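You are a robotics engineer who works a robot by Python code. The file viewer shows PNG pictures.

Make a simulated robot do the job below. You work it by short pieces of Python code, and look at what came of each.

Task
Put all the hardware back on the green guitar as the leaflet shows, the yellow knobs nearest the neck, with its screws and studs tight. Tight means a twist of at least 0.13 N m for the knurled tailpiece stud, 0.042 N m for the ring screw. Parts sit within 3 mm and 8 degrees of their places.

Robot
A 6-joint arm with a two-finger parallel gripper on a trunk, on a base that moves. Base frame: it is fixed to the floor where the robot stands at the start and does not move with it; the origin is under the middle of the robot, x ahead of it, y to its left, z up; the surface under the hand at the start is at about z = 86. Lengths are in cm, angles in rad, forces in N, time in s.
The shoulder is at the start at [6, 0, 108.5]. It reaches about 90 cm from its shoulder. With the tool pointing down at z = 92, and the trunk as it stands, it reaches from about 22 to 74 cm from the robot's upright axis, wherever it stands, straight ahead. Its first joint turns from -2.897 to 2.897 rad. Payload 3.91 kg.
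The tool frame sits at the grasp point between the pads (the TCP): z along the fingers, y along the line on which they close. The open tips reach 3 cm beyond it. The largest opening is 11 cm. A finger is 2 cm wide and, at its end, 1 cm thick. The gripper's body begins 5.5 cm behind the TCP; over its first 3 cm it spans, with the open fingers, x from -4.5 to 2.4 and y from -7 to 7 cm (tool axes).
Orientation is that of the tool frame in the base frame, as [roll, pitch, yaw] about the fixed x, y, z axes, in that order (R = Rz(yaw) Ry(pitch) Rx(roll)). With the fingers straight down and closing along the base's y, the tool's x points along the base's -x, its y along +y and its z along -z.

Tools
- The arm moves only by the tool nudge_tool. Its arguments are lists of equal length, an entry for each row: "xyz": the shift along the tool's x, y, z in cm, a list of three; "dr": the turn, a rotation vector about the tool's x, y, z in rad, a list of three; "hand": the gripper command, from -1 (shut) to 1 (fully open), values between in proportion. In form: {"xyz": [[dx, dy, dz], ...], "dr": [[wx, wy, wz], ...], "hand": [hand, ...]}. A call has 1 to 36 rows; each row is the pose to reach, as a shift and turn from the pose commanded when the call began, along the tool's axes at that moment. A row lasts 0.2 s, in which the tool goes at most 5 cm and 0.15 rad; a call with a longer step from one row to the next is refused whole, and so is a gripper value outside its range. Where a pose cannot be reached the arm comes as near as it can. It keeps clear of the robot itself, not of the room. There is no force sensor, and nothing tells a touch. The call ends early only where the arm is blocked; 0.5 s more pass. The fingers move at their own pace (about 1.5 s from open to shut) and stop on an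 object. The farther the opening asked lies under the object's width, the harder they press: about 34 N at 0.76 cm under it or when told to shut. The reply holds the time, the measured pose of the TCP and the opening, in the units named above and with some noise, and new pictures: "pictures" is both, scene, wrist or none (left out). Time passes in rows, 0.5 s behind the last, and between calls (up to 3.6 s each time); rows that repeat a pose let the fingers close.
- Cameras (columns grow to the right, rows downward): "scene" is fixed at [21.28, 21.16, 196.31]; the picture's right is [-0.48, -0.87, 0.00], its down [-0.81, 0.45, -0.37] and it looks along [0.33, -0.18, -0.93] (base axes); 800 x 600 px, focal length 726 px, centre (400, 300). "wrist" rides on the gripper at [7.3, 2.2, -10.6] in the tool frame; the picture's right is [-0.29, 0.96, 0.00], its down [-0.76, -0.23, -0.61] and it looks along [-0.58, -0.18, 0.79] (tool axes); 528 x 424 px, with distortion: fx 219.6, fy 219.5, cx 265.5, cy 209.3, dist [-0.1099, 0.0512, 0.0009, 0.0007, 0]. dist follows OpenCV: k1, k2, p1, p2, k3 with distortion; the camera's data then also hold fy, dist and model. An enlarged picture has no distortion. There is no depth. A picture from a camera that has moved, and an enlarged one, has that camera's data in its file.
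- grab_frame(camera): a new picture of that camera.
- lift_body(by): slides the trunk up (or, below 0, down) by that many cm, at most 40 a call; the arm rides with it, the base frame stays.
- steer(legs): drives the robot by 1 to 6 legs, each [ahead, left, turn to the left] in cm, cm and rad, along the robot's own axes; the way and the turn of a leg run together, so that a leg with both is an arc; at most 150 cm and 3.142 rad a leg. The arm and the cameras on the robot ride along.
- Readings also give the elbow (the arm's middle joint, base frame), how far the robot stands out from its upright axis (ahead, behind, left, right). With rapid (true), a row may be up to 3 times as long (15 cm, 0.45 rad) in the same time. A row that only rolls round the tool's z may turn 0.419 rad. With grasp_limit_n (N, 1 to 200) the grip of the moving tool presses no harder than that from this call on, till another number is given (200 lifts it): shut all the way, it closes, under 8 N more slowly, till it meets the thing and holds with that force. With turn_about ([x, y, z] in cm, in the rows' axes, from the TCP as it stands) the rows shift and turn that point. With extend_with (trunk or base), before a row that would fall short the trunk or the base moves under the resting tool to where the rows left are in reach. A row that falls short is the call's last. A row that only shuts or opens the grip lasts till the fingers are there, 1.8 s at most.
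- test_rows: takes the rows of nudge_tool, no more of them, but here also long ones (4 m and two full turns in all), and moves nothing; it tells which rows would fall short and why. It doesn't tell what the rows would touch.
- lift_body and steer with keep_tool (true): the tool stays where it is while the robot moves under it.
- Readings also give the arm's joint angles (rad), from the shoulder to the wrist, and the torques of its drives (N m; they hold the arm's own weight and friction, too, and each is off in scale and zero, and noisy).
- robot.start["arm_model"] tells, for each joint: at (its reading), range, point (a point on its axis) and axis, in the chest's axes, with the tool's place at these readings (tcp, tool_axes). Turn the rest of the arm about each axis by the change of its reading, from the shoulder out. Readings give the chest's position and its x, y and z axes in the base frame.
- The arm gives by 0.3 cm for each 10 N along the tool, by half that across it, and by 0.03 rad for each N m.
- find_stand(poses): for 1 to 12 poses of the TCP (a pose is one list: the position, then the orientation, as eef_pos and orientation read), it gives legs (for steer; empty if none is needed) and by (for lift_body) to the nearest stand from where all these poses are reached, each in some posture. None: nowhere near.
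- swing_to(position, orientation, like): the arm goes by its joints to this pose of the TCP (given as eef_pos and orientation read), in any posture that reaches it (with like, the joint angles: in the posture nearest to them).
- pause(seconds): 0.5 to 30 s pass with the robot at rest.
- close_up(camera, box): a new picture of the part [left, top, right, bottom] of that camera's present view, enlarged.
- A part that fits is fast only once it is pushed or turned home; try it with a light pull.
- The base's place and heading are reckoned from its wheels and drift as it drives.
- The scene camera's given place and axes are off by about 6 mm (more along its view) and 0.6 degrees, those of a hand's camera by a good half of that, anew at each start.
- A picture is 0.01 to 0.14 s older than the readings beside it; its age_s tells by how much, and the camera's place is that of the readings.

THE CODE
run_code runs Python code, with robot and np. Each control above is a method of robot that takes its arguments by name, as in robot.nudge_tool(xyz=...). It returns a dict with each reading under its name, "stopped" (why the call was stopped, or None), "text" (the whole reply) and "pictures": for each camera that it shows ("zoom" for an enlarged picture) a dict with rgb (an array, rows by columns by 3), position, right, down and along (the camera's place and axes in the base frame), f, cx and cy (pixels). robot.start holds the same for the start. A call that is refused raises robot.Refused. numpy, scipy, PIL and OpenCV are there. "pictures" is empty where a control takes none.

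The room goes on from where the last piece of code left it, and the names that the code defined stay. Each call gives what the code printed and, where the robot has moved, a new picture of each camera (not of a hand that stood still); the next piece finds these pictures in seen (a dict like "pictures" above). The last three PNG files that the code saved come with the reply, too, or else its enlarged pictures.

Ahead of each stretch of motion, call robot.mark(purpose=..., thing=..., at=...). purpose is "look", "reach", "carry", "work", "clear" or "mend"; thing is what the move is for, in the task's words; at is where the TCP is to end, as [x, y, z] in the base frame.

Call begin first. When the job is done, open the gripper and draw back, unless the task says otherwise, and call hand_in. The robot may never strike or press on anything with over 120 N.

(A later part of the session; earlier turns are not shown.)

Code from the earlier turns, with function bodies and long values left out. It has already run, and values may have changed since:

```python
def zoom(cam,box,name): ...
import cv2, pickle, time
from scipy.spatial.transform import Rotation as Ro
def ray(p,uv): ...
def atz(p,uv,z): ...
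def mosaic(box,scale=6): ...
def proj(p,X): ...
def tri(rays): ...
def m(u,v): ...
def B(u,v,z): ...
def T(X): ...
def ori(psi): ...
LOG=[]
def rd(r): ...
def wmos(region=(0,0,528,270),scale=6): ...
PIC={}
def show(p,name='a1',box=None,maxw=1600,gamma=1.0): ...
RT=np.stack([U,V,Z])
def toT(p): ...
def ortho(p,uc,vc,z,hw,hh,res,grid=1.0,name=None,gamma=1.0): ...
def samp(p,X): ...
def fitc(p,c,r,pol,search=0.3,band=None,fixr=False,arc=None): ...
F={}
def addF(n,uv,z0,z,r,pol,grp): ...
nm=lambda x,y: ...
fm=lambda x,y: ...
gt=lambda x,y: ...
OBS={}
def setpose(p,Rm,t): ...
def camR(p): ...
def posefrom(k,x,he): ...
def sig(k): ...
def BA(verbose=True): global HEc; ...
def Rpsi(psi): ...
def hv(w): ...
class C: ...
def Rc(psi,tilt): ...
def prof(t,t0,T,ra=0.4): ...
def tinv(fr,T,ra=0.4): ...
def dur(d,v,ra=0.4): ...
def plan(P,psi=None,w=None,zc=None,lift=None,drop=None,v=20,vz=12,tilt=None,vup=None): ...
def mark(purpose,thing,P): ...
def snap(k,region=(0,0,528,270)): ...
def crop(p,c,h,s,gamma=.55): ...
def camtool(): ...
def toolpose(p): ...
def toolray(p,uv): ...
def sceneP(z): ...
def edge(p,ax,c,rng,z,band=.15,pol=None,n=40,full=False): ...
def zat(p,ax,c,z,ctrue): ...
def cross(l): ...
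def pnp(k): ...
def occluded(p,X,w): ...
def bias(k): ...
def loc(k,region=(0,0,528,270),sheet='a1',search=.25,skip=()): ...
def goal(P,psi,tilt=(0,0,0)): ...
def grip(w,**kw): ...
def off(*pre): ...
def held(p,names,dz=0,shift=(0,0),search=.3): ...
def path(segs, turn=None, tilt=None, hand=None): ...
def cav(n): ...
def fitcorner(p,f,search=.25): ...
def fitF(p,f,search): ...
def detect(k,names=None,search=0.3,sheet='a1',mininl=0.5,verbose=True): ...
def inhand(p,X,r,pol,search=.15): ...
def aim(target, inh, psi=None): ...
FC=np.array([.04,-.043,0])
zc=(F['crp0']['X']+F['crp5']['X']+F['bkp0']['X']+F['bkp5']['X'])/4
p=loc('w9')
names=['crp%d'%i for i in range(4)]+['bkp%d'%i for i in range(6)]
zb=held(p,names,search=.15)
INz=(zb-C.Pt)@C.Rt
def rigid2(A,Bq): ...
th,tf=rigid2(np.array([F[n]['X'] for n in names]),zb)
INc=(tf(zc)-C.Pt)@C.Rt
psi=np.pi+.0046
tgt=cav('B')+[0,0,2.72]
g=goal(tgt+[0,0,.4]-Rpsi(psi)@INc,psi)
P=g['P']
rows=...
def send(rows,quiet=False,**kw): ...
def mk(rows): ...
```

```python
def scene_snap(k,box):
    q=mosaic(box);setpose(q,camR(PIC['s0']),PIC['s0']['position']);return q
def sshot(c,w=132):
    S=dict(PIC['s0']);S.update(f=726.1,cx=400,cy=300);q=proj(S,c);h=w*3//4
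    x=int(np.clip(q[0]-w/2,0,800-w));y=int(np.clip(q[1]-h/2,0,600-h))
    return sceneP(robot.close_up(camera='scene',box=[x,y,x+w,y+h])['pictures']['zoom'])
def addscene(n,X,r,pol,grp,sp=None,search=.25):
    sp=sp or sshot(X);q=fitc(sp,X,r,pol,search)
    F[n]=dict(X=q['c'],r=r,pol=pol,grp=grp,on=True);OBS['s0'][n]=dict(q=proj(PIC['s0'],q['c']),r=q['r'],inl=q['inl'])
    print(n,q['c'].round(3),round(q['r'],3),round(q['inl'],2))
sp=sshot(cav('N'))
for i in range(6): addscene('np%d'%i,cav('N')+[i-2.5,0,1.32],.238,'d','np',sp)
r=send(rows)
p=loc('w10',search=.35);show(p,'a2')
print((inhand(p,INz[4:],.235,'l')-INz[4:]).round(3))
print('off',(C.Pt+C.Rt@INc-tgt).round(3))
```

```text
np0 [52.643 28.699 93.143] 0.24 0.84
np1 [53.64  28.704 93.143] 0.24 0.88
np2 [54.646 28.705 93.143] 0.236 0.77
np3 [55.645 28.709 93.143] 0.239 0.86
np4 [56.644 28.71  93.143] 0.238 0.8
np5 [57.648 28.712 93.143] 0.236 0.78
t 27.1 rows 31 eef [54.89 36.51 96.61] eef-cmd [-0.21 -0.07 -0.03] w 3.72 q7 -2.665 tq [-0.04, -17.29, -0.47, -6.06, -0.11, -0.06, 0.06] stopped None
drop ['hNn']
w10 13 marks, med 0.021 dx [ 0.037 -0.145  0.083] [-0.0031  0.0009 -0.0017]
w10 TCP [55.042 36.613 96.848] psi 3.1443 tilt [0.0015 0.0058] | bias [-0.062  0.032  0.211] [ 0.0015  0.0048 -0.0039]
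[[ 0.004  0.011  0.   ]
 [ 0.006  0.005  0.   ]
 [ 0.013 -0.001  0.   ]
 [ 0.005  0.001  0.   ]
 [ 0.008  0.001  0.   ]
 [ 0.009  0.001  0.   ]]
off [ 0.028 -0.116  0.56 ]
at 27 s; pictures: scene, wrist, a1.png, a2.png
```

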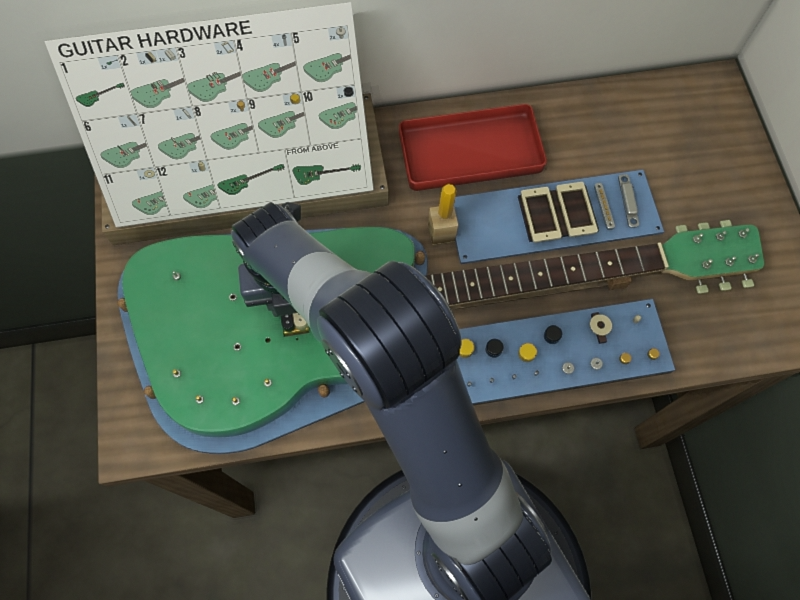

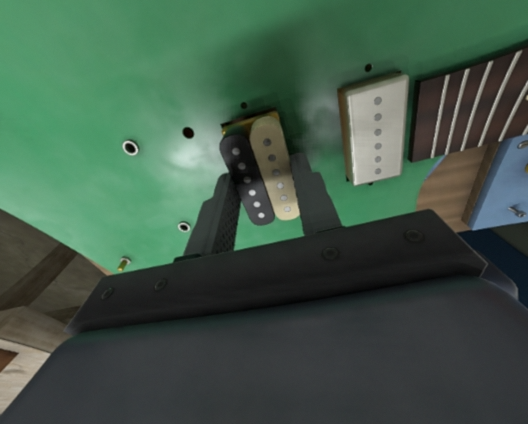

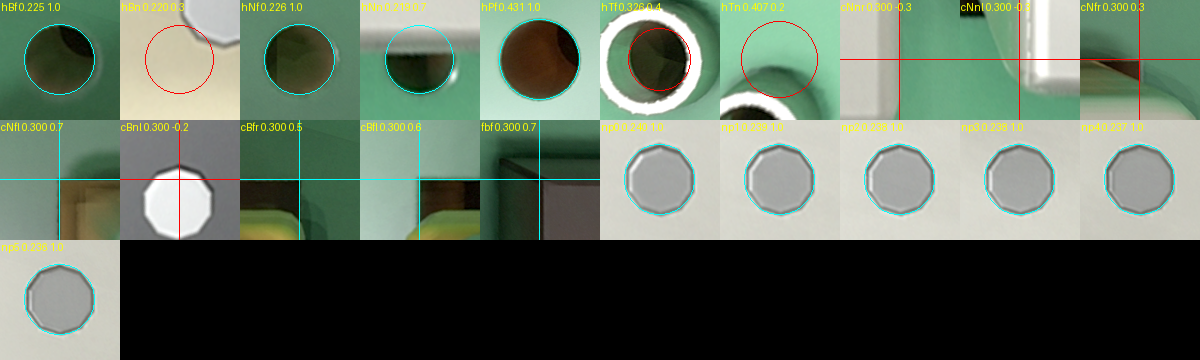

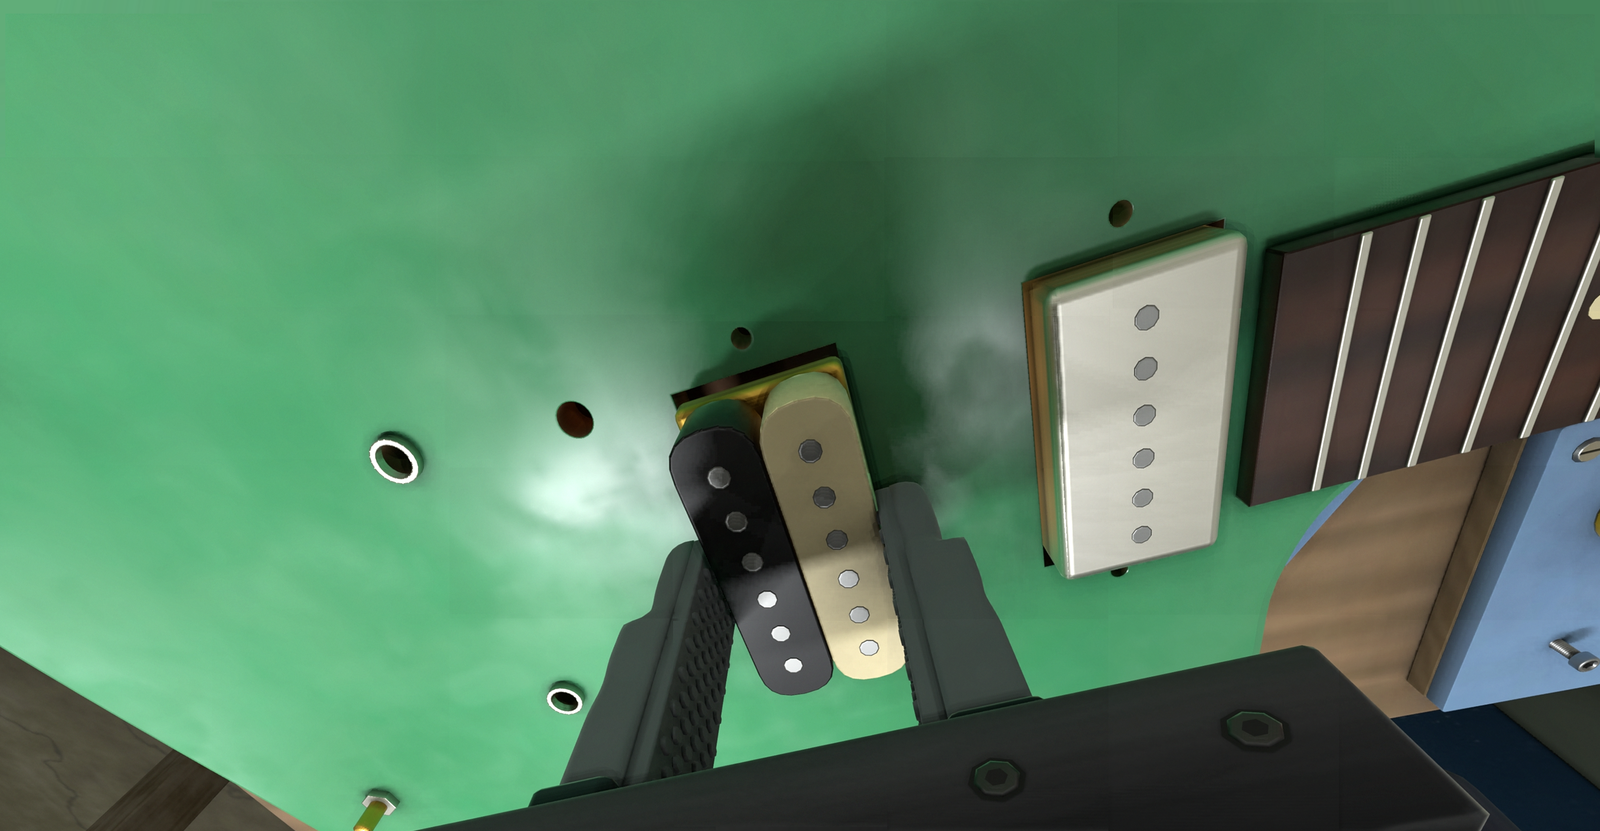

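```python
for n in('hTf','hTn'):
    F[n]['X']=atz(PIC['s0'],OBS['s0'][n]['q'],92.05);F[n]['r']=.565;F[n]['pol']='l'
detect('s0',['hTf','hTn'],search=.1,sheet='a1')
detect('w10',['hTf','hTn'],search=.3,sheet='a2')
for n in('cBfr','cBfl'): OBS['w10'].pop(n,None)
t0=time.time();BA();print(time.time()-t0)
for k in PIC:
    if 'cmd' in PIC[k]: bias(k)
print(camtool()[1])
```

```text
s0 71 med 0.003 [0.91  0.259 0.105] [-0.0012  0.0066  0.0016] []
w1 52 med 0.003 [-0.121 -0.004 -0.008] [ 0.0008  0.0002 -0.0003] []
w0a 4 med 0.003 [ 0.175  0.186 -0.018] [ 0.0001 -0.      0.0007] []
w0b 6 med 0.003 [ 0.184  0.186 -0.005] [-0.      0.0001  0.0001] []
w2 26 med 0.002 [-0.032  0.06  -0.089] [ 0.0003  0.0004 -0.0007] []
w3 21 med 0.001 [ 0.109 -0.068  0.064] [ 0.0003 -0.0005 -0.0002] []
w4 13 med 0.001 [-0.039  0.058 -0.086] [ 0.0001  0.0001 -0.0006] []
w5 6 med 0.005 [-0.1    0.054  0.064] [0.0005 0.0002 0.0002] []
w6 4 med 0.003 [ 0.017 -0.08   0.01 ] [-0.0005 -0.0003  0.0004] []
w7 2 med 0.002 [ 0.062 -0.008  0.008] [-0.0001 -0.0003  0.0003] []
w8 17 med 0.001 [ 0.046 -0.016  0.034] [-0.0008  0.0002  0.0004] []
w9 7 med 0.001 [ 0.044 -0.014  0.002] [-0.0006  0.0005  0.0004] []
w10 13 med 0.001 [-0.012  0.001  0.02 ] [-0.0007  0.      0.    ] []
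HE [0.109 0.269 0.263] [ 0.0002  0.0012 -0.0017] sd [0.0401 0.174  0.2253 0.0009 0.0013 0.0015]
{'br': np.float64(87.9), 'bush': np.float64(92.22), 'chp': np.float64(89.74), 'dot': np.float64(92.627), 'fms': np.float64(87.13), 'knob': np.float64(89.752), 'nms': np.float64(88.324), 'np': np.float64(93.165), 'post': np.float64(89.206), 'ring': np.float64(88.302), 'scr': np.float64(89.574), 'stud': np.float64(89.663), 'top': np.float64(91.923), 'washer': np.float64(89.285), 'zp': np.float64(89.735)}
2.832369327545166
w2 TCP [ 67.434   4.697 100.05 ] psi 1.5686 tilt [ 0.0006 -0.0021] | bias [-0.006  0.147  0.05 ] [ 0.0006 -0.0021 -0.0021]
w3 TCP [67.529  4.712 91.514] psi 1.5682 tilt [ 0.0009 -0.0021] | bias [-0.066  0.188  0.092] [ 0.0008 -0.0048 -0.0043]
w4 TCP [67.538  4.648 91.471] psi 1.5683 tilt [-0.0007 -0.0012] | bias [-0.057  0.124  0.049] [-0.0008 -0.0038 -0.0041]
w5 TCP [55.037 28.051 96.726] psi 1.5688 tilt [-0.0022  0.0008] | bias [-0.111  0.215  0.072] [-0.0023 -0.0018 -0.0037]
w6 TCP [55.113 27.903 96.482] psi 1.5692 tilt [-0.0007  0.0014] | bias [-0.079  0.25   0.064] [-0.0008 -0.0012 -0.0049]
w7 TCP [55.119 27.803 94.927] psi 1.5754 tilt [ 0.0008 -0.0015] | bias [-0.046  0.186  0.157] [ 0.0007 -0.0041  0.0004]
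w8 TCP [67.592 -0.127 91.408] psi -0.0001 tilt [-0.0026  0.0003] | bias [-0.146  0.079 -0.042] [-0.0026 -0.0017 -0.0001]
w9 TCP [67.55  -0.112 91.396] psi -0.0002 tilt [-0.0024  0.0017] | bias [-0.188  0.094 -0.054] [-0.0024 -0.0003 -0.0002]
w10 TCP [54.999 36.771 96.784] psi 3.1460 tilt [0.0039 0.0049] | bias [-0.105  0.189  0.146] [ 0.0039  0.0039 -0.0022]
[  6.81093962   2.21599005 -10.47392035]
at 27 s; pictures: a1.png, a2.png
```

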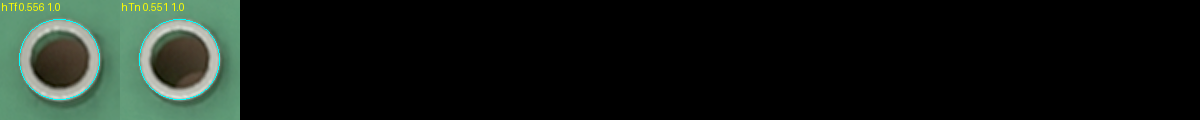

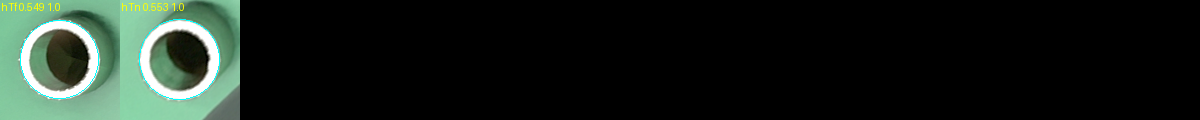

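```python
def fingers():
    o=[]
    for a,b,sg in [((1170,1192),(1263.5,1166.5),-1),((1248.5,1321.5),(1336.5,1300),-1),((2159,916.5),(2039.5,950),1)]:
        o1,d1=toolray(PIC['w1'],a);o2,d2=toolray(PIC['w2'],b);o.append(tri([(o1-[0,sg*5.5,0],d1),(o2-[0,sg*4.295,0],d2)])[0])
    return np.array(o)
print(fingers().round(3))
bias('w9');zc=(F['crp0']['X']+F['crp5']['X']+F['bkp0']['X']+F['bkp5']['X'])/4
zb=np.array([fitc(PIC['w9'],F[n]['X'],F[n]['r'],F[n]['pol'],.15)['c'] for n in names])
th,tf=rigid2(np.array([F[n]['X'] for n in names]),zb);INz=(zb-C.Pt)@C.Rt
INc=(tf(zc)-C.Pt)@C.Rt;dyaw=np.arctan2(*(zb[-1]-zb[4])[[1,0]])-C.act[2];print(INc,dyaw)
gy=np.arctan2(*(F['hBf']['X']-F['hBn']['X'])[[1,0]]);print('guitar yaw',gy)
bias('w10');tgt=cav('B')+[0,0,2.64];psi=np.pi+gy-dyaw
INb=INc+[0,0,2.64];tgtb=cav('B')
print('bottom off',(C.Pt+C.Rt@INb-tgtb).round(3))
g=aim(tgtb+[0,0,.13],INb,psi)
r=send(plan(**g,v=2))
p=loc('w11',region=(80,0,440,260))
print('bottom off',(C.Pt+C.Rt@INb-tgtb).round(3),psi)
```

```text
[[ 0.843 -0.104  2.8  ]
 [-1.131 -0.12   2.811]
 [ 0.862  0.174  2.77 ]]
w9 TCP [67.55  -0.112 91.396] psi -0.0002 tilt [-0.0024  0.0017] | bias [-0.188  0.094 -0.054] [-0.0024 -0.0003 -0.0002]
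[0.01777574 0.06235429 1.66053958] -0.0020505164380631978
guitar yaw 0.0019326370839861306
w10 TCP [54.999 36.771 96.784] psi 3.1460 tilt [0.0039 0.0049] | bias [-0.105  0.189  0.146] [ 0.0039  0.0039 -0.0022]
bottom off [ 0.    -0.117  0.56 ]
t 28.2 rows 3 eef [55.06 36.85 96.24] eef-cmd [-0.04  0.15  0.03] w 3.72 q7 -2.662 tq [-0.08, -16.78, -0.26, -5.91, -0.05, 0.08, 0.09] stopped None
w11 15 marks, med 0.003 dx [-0.063 -0.137 -0.005] [-0.0004 -0.0008 -0.0011]
w11 TCP [55.032 36.871 96.217] psi 3.1459 tilt [0.0035 0.0048] | bias [-0.071  0.172  0.01 ] [ 0.0035  0.0038 -0.0019]
bottom off [ 0.035 -0.019 -0.006] 3.1455758071118423
at 28 s; pictures: scene, wrist, a1.png
```

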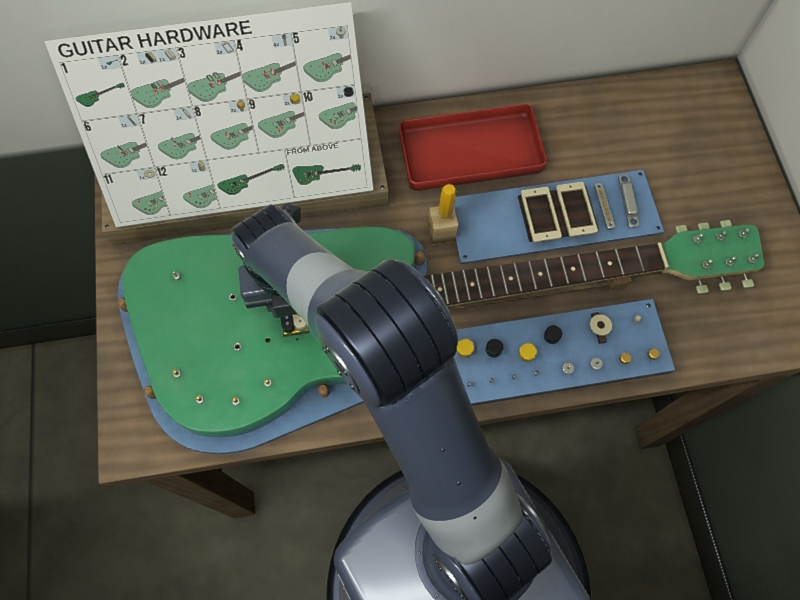

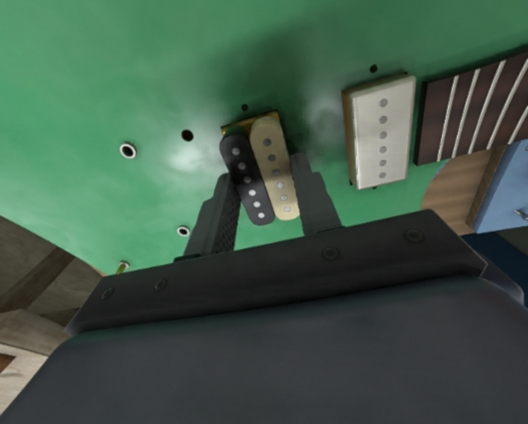

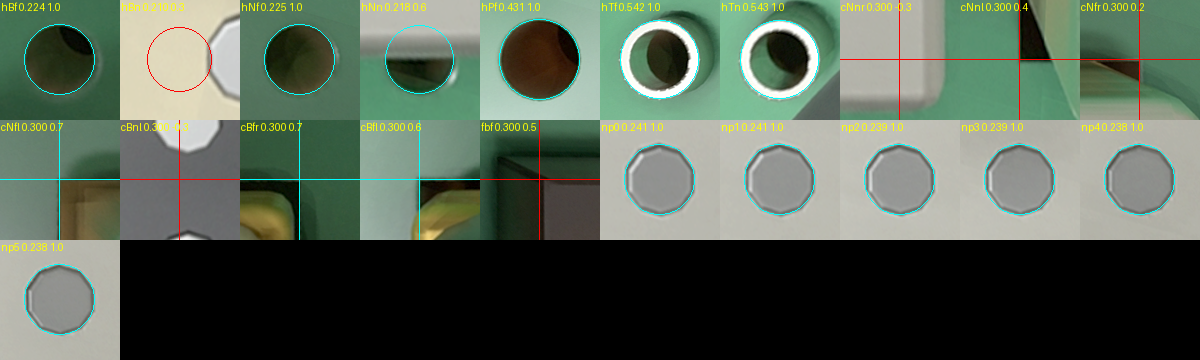

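```python
g=aim(tgtb+[0.01,0,-1.42],INb,psi)
r=send(plan(**g,v=2.5))
p=loc('w12',region=(80,0,440,260))
print((inhand(p,INz[4:],.235,'l')-INz[4:]).round(3)[3:])
print('bottom off',(C.Pt+C.Rt@INb-tgtb).round(3),psi)
sp=sshot(np.array([67.7,-9,88.3]))
ortho(PIC['w9'],67.7,-9,F['rAn']['X'][2],7,6,.0125,name='a2')
ortho(PIC['w2'],67.7,-4,F['rAn']['X'][2],3,6,.0125,name='a3')
```

```text
t 29.3 rows 5 eef [54.92 36.69 94.79] eef-cmd [-0.16 -0.03 -0.  ] w 3.72 q7 -2.66 tq [0.0, -16.11, -0.44, -4.49, -0.09, 0.04, 0.07] stopped None
w12 15 marks, med 0.003 dx [0.001 0.027 0.102] [-0.0006  0.0005 -0.0001]
w12 TCP [54.979 36.91  94.844] psi 3.1454 tilt [0.0038 0.0034] | bias [-0.1    0.192  0.051] [ 0.0038  0.0024 -0.002 ]
[[ 0.008  0.     0.   ]
 [ 0.006  0.001  0.   ]
 [ 0.006 -0.     0.   ]]
bottom off [-0.014  0.021 -1.379] 3.1455758071118423
at 29 s; pictures: scene, wrist, a1.png, a2.png, a3.png
```

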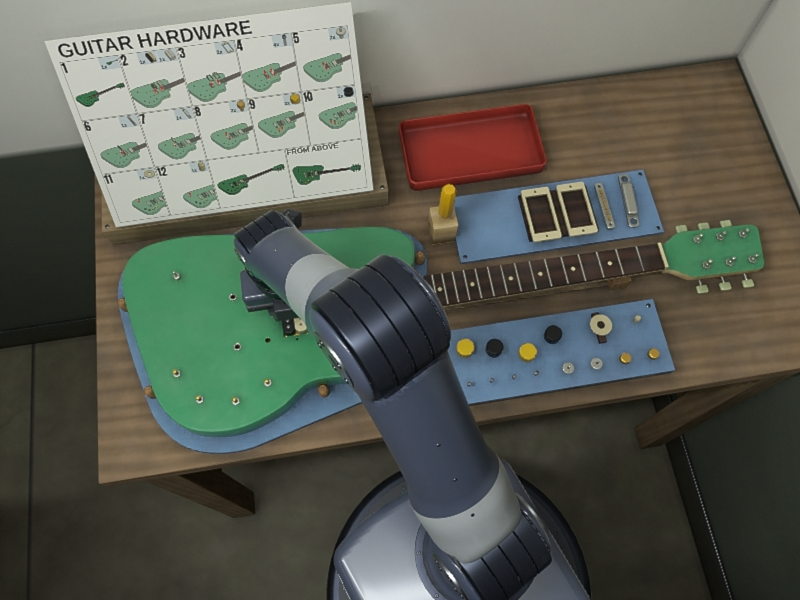

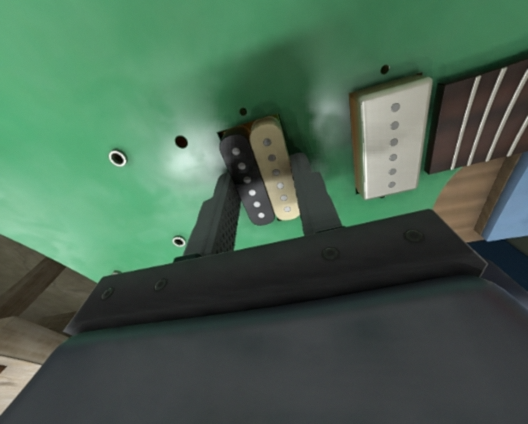

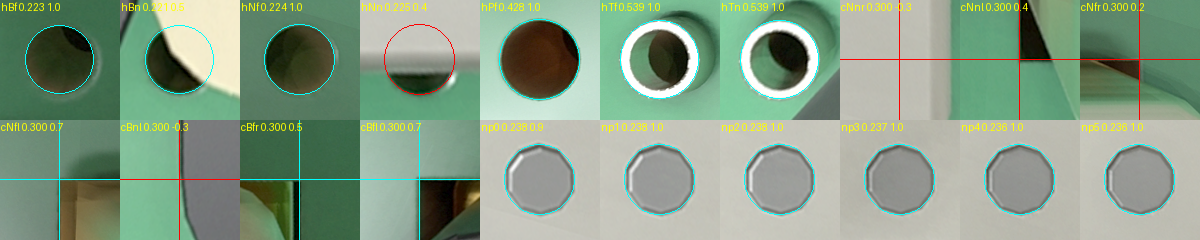

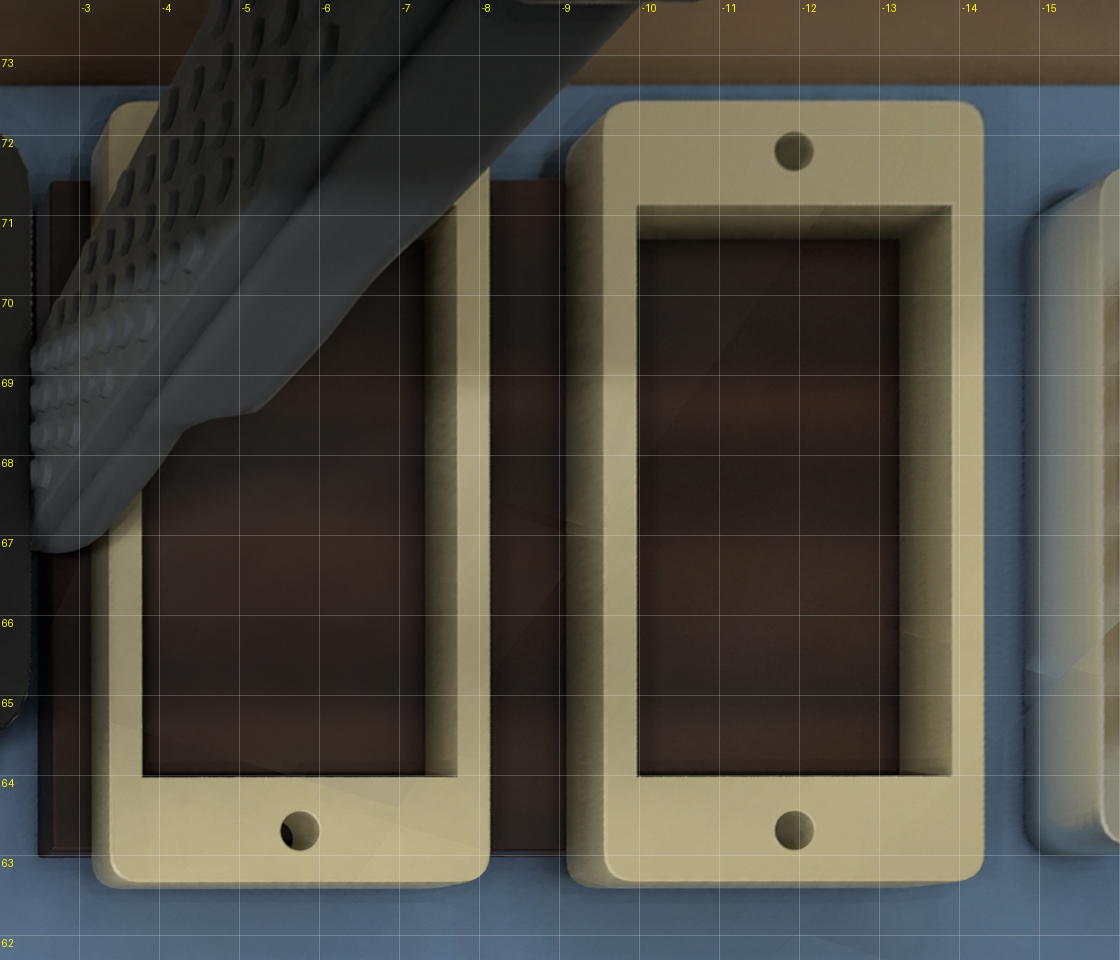

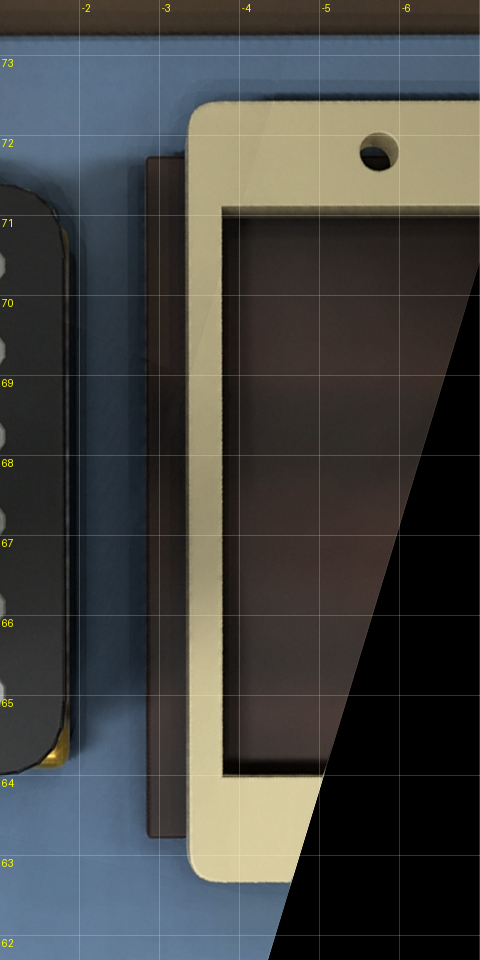

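```python
FC=np.array([-.13,.045,0]);TIP=2.85
off('cN','cB')
rc=(F['rAf']['X']+F['rAn']['X'])/2;print(rc,F['rAf']['X']-F['rAn']['X'])
mark('clear','zebra pickup',C.P+[0,0,4])
r=grip(4.8)
C.bias=np.array([-.08,.12,.02]);C.rb=np.array([0,-.002,-.002])
g=goal(rc+[0,0,TIP-.5]-Rpsi(np.pi/2)@FC,np.pi/2);P=g['P']
rows=path([([C.P[0],C.P[1],105],14,7),([P[0],P[1],105],22,1.5),(P,12,0)],turn=(g['psi'],1,1),tilt=g['tilt'],hand=[(1,.2,10.8)])
mark('reach','pickup ring',P)
r=send(rows)
p=loc('w13');show(p,'a2')
print('fingers off',(C.Pt+C.Rt@(FC+[0,0,TIP])-rc).round(3))
```

```text
[67.55648843 -5.74438858 88.30244765] [8.48776069 0.01079357 0.        ]
t 29.9 rows 1 eef [54.89 36.59 94.73] eef-cmd [-0.18 -0.12 -0.06] w 4.84 q7 -2.658 tq [0.34, -16.36, -0.4, -5.57, 0.08, 0.12, -0.01] stopped None
t 34.6 rows 22 eef [67.66 -6.03 90.74] eef-cmd [-0.02 -0.04  0.11] w 10.75 q7 -1.983 tq [0.49, -23.24, -0.52, -5.65, -0.04, -0.06, 0.02] stopped None
w13 5 marks, med 0.003 dx [-0.037 -0.012  0.014] [-0.0003 -0.0004 -0.0013]
w13 TCP [67.674 -5.894 90.742] psi 1.5728 tilt [0.0055 0.001 ] | bias [-0.008  0.1    0.11 ] [ 0.0055 -0.001  -0.    ]
fingers off [ 0.069 -0.004 -0.41 ]
at 35 s; pictures: scene, wrist, a1.png, a2.png
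```

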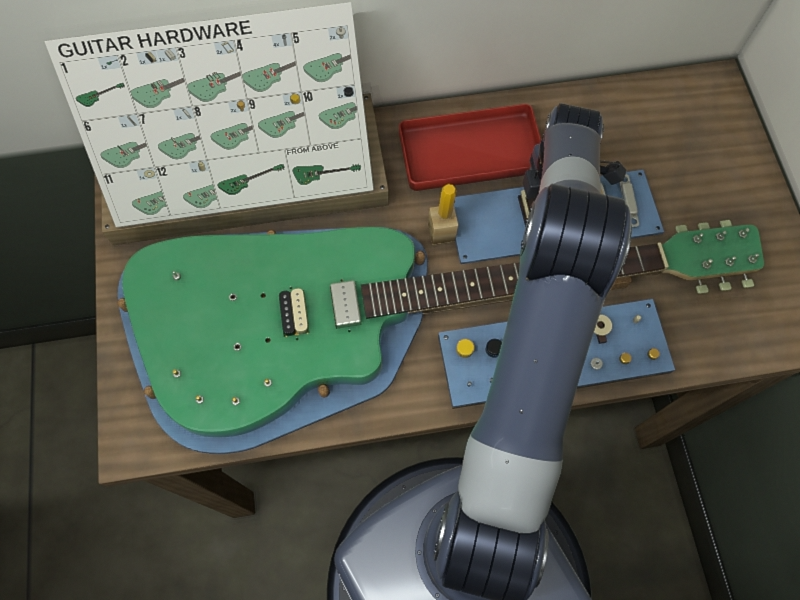

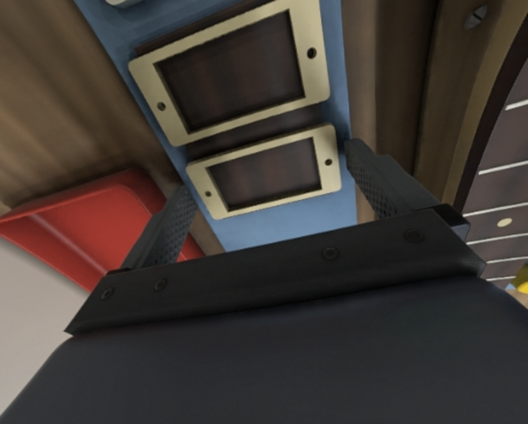

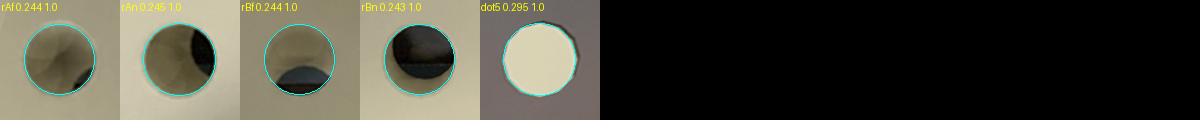

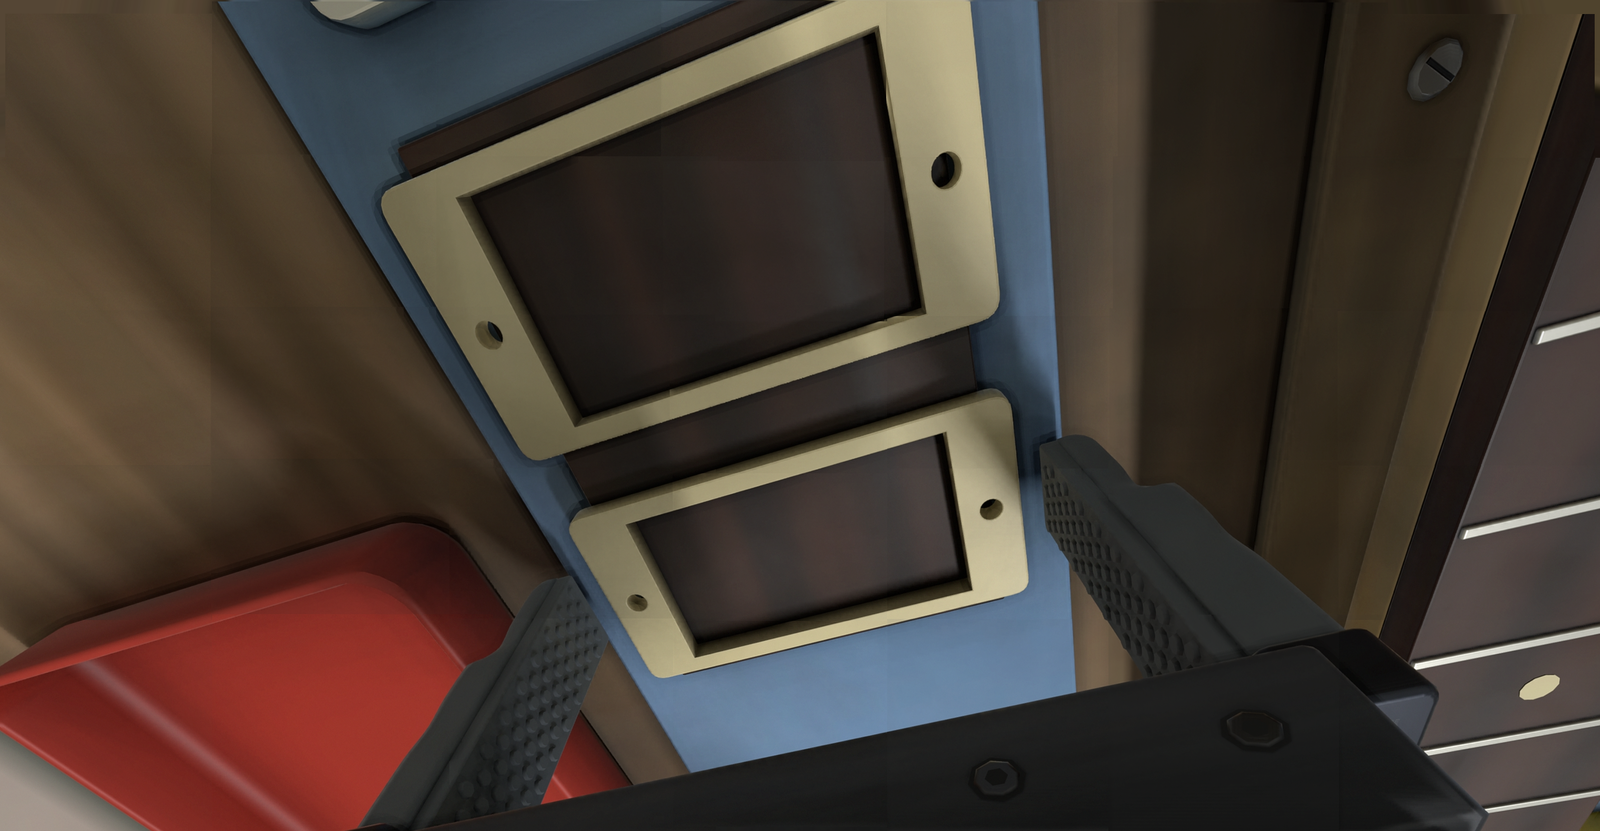

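```python
sp=sshot(cav('B'))
for i in range(6):
    addscene('zk%d'%i,cav('B')+[i-2.5,.95,1.24],.236,'l','np',sp)
    addscene('zc%d'%i,cav('B')+[i-2.5,-.95,1.24],.236,'d','np',sp)
P=C.P+[-.06,0,-.12]
r=send([(P,C.psi,C.tilt,C.w),(P,C.psi,C.tilt,0)])
off('rA')
p=loc('w14',region=(100,0,528,250))
rh=held(p,['rAn','rAf'],search=.2);INr=(rh-C.Pt)@C.Rt;print(INr)
dyaw=np.arctan2(*(rh[1]-rh[0])[[1,0]])-C.act[2];print(dyaw)
```

```text
zk0 [52.478 37.79  93.163] 0.229 1.0
zc0 [52.486 35.889 93.163] 0.237 0.92
zk1 [53.474 37.795 93.163] 0.228 1.0
zc1 [53.483 35.894 93.163] 0.236 0.96
zk2 [54.473 37.798 93.163] 0.23 1.0
zc2 [54.48  35.897 93.163] 0.236 0.9
zk3 [55.471 37.801 93.163] 0.23 1.0
zc3 [55.478 35.901 93.163] 0.237 0.92
zk4 [56.467 37.805 93.163] 0.231 1.0
zc4 [56.473 35.906 93.163] 0.237 0.92
zk5 [57.466 37.808 93.163] 0.231 1.0
zc5 [57.478 35.907 93.163] 0.233 0.87
t 35.8 rows 2 eef [67.46 -6.   90.54] eef-cmd [-0.16 -0.    0.03] w 9.71 q7 -1.983 tq [0.09, -22.7, -0.37, -6.1, -0.02, 0.0, 0.02] stopped None
w14 3 marks, med 0.004 dx [-0.136 -0.021  0.062] [ 0.      0.0005 -0.0005]
w14 TCP [67.548 -5.913 90.502] psi 1.5730 tilt [0.0054 0.0038] | bias [-0.074  0.081 -0.01 ] [0.0054 0.0018 0.0002]
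rAn [63.225 -5.742 88.302] 0.246 0.93
rAf [71.721 -5.74  88.302] 0.244 0.99
[[-0.16880617  4.31379428  2.21690119]
 [-0.1522608  -4.18137423  2.18490816]]
1.2256685449144614e-05
at 36 s; pictures: scene, wrist, a1.png
```

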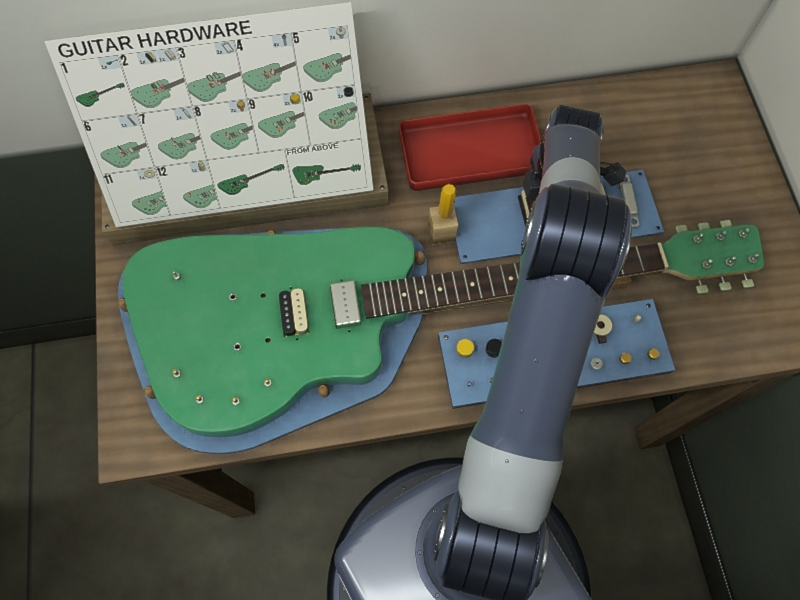

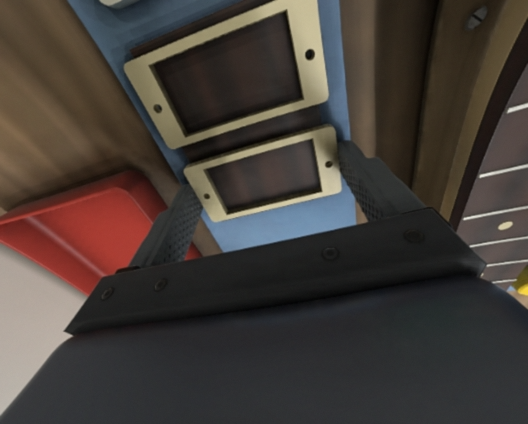

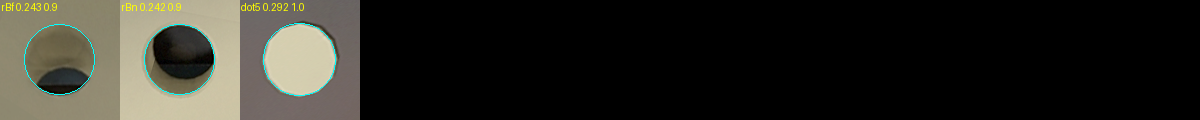

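```python
npc=np.mean([F['np%d'%i]['X'] for i in range(6)],0);npy=np.arctan2(*(F['np5']['X']-F['np0']['X'])[[1,0]])
print('pickup off',npc-cav('N'),npy,gy)
INb=INr.mean(0)+[0,0,.6]
tg=np.array([*(cav('N')[:2]*.3+npc[:2]*.7),npc[2]-.03]);psi=np.pi/2+npy-dyaw
C.bias=np.array([-.09,.2,.07]);C.rb=np.array([0,.0,-.002])
g=goal(tg+[0,0,.4]-Rpsi(psi)@INb,psi);P=g['P']
rows=path([([C.P[0],C.P[1],99.5],12,4.5),([55.5,1,99.5],18,3),([P[0],P[1],99.5],19,1.),(P,7,0)],turn=(g['psi'],1,2),tilt=g['tilt'])
mark('carry','pickup ring',P)
r=send(rows)
p=loc('w15');show(p,'a2')
print((inhand(p,INr,.244,'d')-INr).round(3))
print('bottom off',(C.Pt+C.Rt@INb-tg).round(3),psi)
```

```text
pickup off [ 0.01737762 -0.05634653  1.24188415] 0.004118389994297603 0.0019326370839861306
t 40.1 rows 20 eef [55.03 28.49 96.29] eef-cmd [-0.14  0.04  0.02] w 9.71 q7 -1.271 tq [0.06, -15.73, -0.47, -5.33, -0.06, 0.03, 0.02] stopped None
w15 8 marks, med 0.003 dx [-0.051 -0.082  0.078] [-0.0002  0.0002  0.0002]
w15 TCP [55.132 28.495 96.323] psi 1.5727 tilt [0.0032 0.0036] | bias [-0.044  0.04   0.058] [ 0.0032  0.0036 -0.0042]
[[ 0.005 -0.002 -0.001]
 [ 0.002  0.002  0.001]]
bottom off [ 0.037 -0.151  0.389] 1.574902460103745
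at 40 s; pictures: scene, wrist, a1.png, a2.png
```

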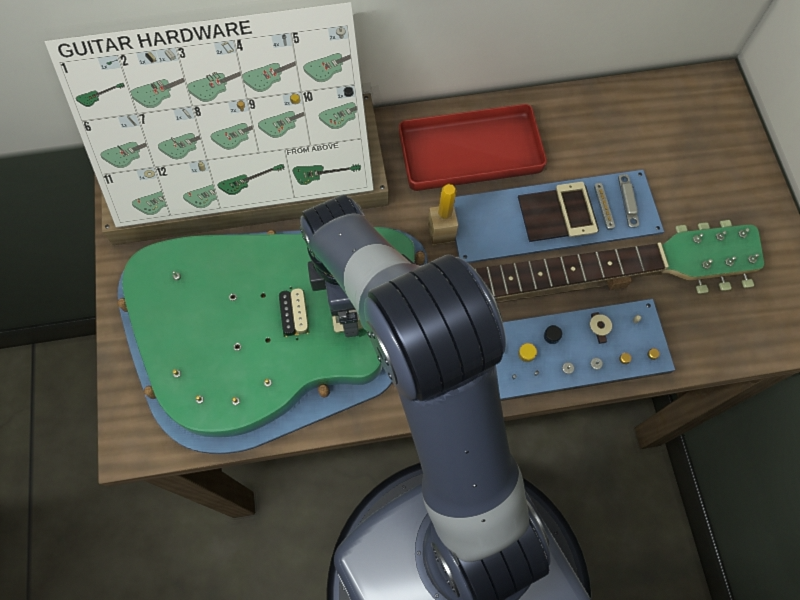

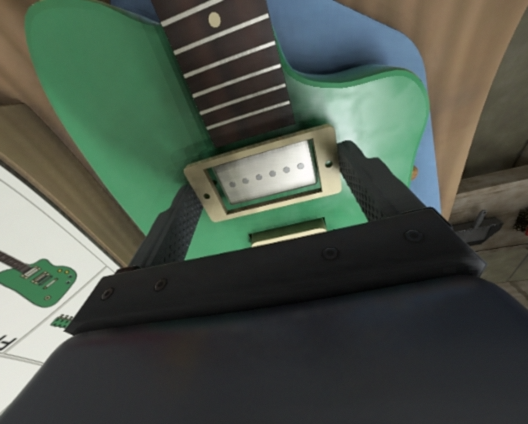

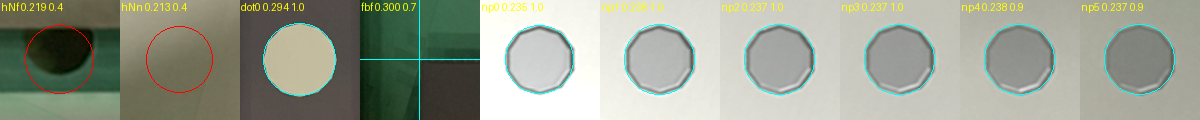

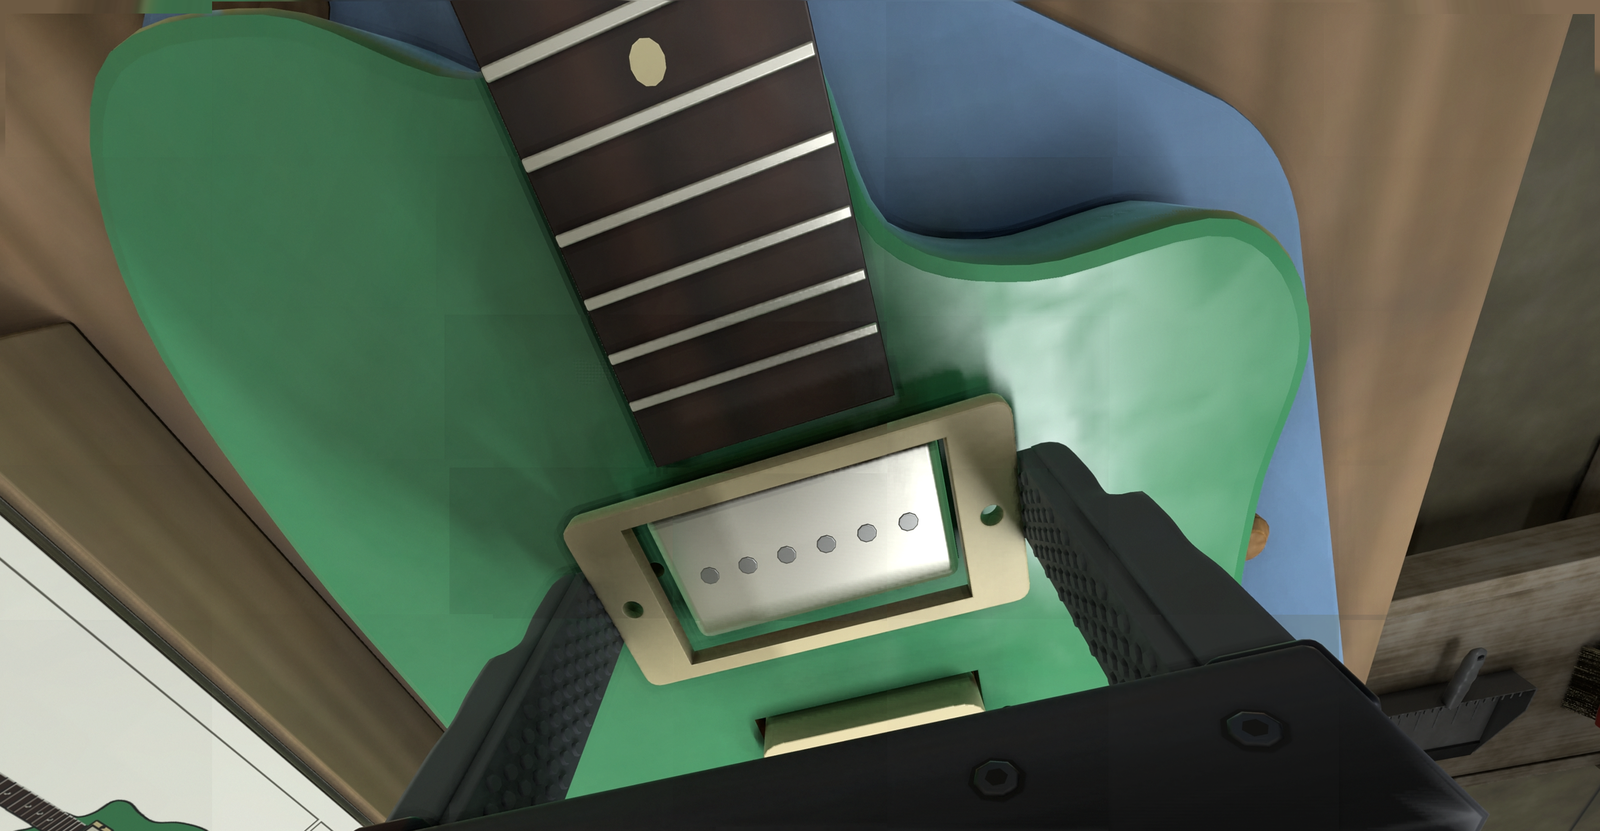

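```python
g=aim(tg+[0,0,.08],INb,psi)
r=send(plan(**g,v=2))
p=loc('w16',region=(130,0,400,240))
print('bottom off',(C.Pt+C.Rt@INb-tg).round(3),psi)
```

```text
t 41.1 rows 3 eef [54.96 28.7  95.94] eef-cmd [-0.18  0.09 -0.02] w 9.71 q7 -1.272 tq [-0.2, -15.43, -0.44, -4.93, -0.03, 0.09, 0.06] stopped None
w16 8 marks, med 0.005 dx [ 0.014 -0.033 -0.102] [-0.0002 -0.0001  0.0005]
w16 TCP [55.052 28.704 96.009] psi 1.5815 tilt [0.0028 0.0045] | bias [-0.087  0.098  0.052] [0.0028 0.0045 0.0023]
bottom off [-0.048  0.056  0.075] 1.574902460103745
at 41 s; pictures: scene, wrist, a1.png
```

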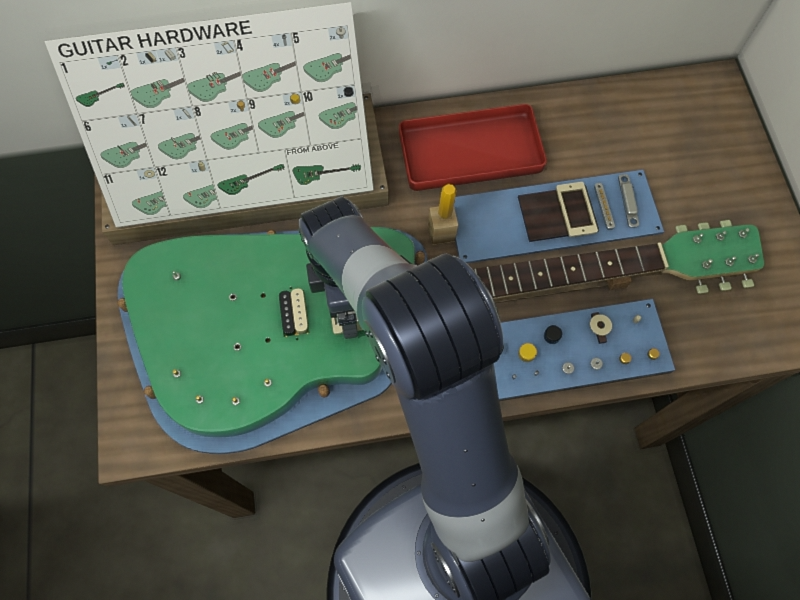

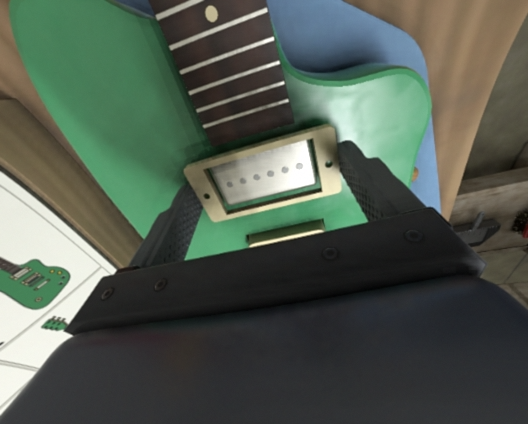

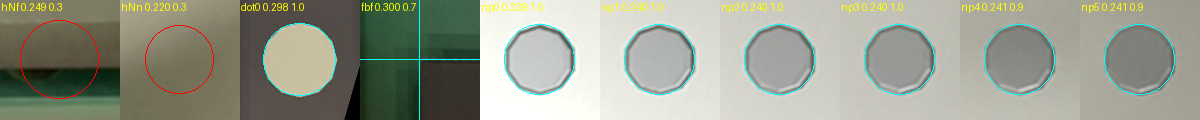

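```python
g1=aim(tg+[0,0,-.1],INb,psi+.002)
fin=np.array([*(cav('N')[:2]*.6+npc[:2]*.4),cav('N')[2]-.02]);g2=aim(fin,INb,psi+.002)
r=send(path([(g1['P'],1.5,.08),(g2['P'],2.5,0)],turn=(g1['psi'],0,0)))
p=loc('w17',region=(130,0,400,240),skip=('hNf','hNn'))
I2=inhand(p,INr,.244,'d');print((I2-INr).round(3))
print('bottom off',(C.Pt+C.Rt@INb-cav('N')).round(3))
print('holes off',(C.Pt+I2@C.Rt.T-np.array([F['hNn']['X'],F['hNf']['X']])).round(3))
```

```text
t 42.5 rows 6 eef [55.   28.72 94.77] eef-cmd [-0.18  0.16  0.12] w 9.71 q7 -1.264 tq [0.29, -15.56, -0.33, -4.89, 0.07, 0.04, -0.02] stopped None
w17 8 marks, med 0.006 dx [-0.009  0.056 -0.049] [ 0.0003 -0.0005  0.001 ]
w17 TCP [55.041 28.737 94.767] psi 1.5728 tilt [0.0033 0.0036] | bias [-0.14   0.17   0.117] [ 0.0033  0.0036 -0.0018]
[[ 0.004 -0.001 -0.001]
 [ 0.    -0.001  0.001]]
bottom off [-0.042  0.051  0.044]
holes off [[-0.048  0.049  0.644]
 [-0.03   0.046  0.644]]
at 43 s; pictures: scene, wrist, a1.png
```

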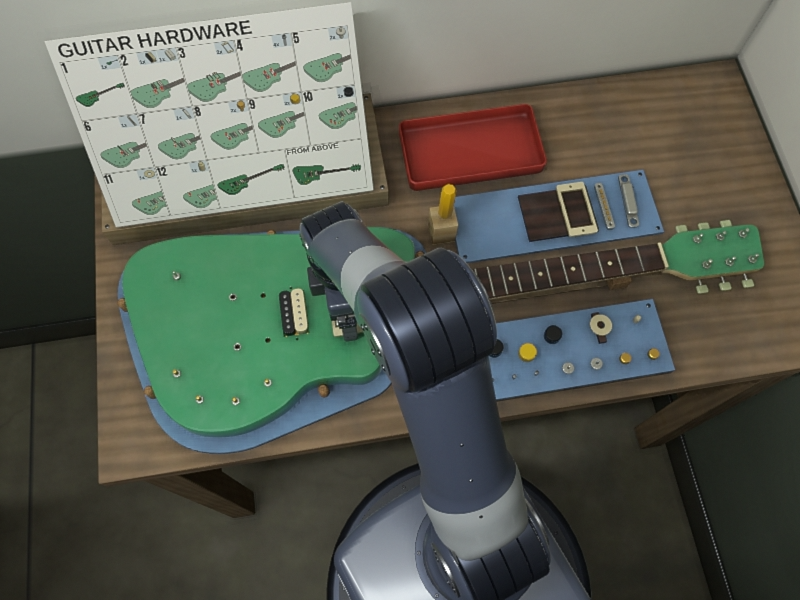

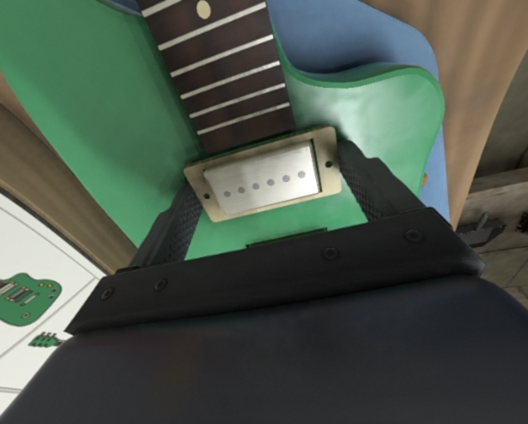

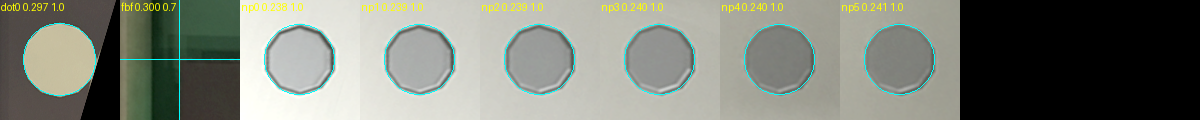

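```python
p=PIC['w17']
F['fbn']=dict(X=F['fbf']['X']*[0,1,1]+[2*cav('N')[0]-F['fbf']['X'][0],0,0],r=.3,pol='ng',grp='dot',on=True,sg=(1,-1))
for k in('w5','w6','w15','w16'):
    q=fitF(PIC[k],F['fbn'],.2);print(k,q['c'].round(3),q['inl'])
F['fbn']['X']=fitF(PIC['w15'],F['fbn'],.2)['c']
for k in('w5','w6','w15','w16','w17'): detect(k,['fbn'],search=.15,sheet=None)
for i in range(6): OBS['w17'].pop('np%d'%i)
print(pnp('w17'));bias('w17')
print('pickup now',(np.mean([fitc(p,F['np%d'%i]['X'],.238,'d',.15)['c'] for i in range(6)],0)-cav('N')).round(3))
print('holes off',(C.Pt+I2@C.Rt.T-np.array([F['hNn']['X'],F['hNf']['X']])).round(3))
sp=sshot(cav('N'));ortho(sp,*cav('N')[:2],cav('N')[2]+.6,4,6,.0125,name='a1')
ortho(p,*cav('N')[:2],cav('N')[2]+.6,4,6,.0125,name='a2',gamma=.7)
print(cav('N'))
ortho(PIC['w10'],*F['scr0']['X'],2,2,.005,name='a3')
```

```text
w5 [52.227 26.055 92.627] 0.7
w6 [52.226 26.055 92.627] 0.7
w15 [52.227 26.054 92.627] 0.7
w16 [52.227 26.053 92.627] 0.7
(array([-0.00789211,  0.06032196, -0.0360905 ,  0.00020283, -0.00005533,  0.00096292]), array([0.00301541, 0.00212482, 0.00464993]))
w17 TCP [55.039 28.74  94.778] psi 1.5727 tilt [0.0032 0.004 ] | bias [-0.143  0.173  0.128] [ 0.0032  0.004  -0.0018]
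pickup now [ 0.015 -0.045  1.242]
holes off [[-0.052  0.052  0.657]
 [-0.034  0.049  0.653]]
[55.0069047  28.85521087 91.92275074]
at 43 s; pictures: a1.png, a2.png, a3.png
```

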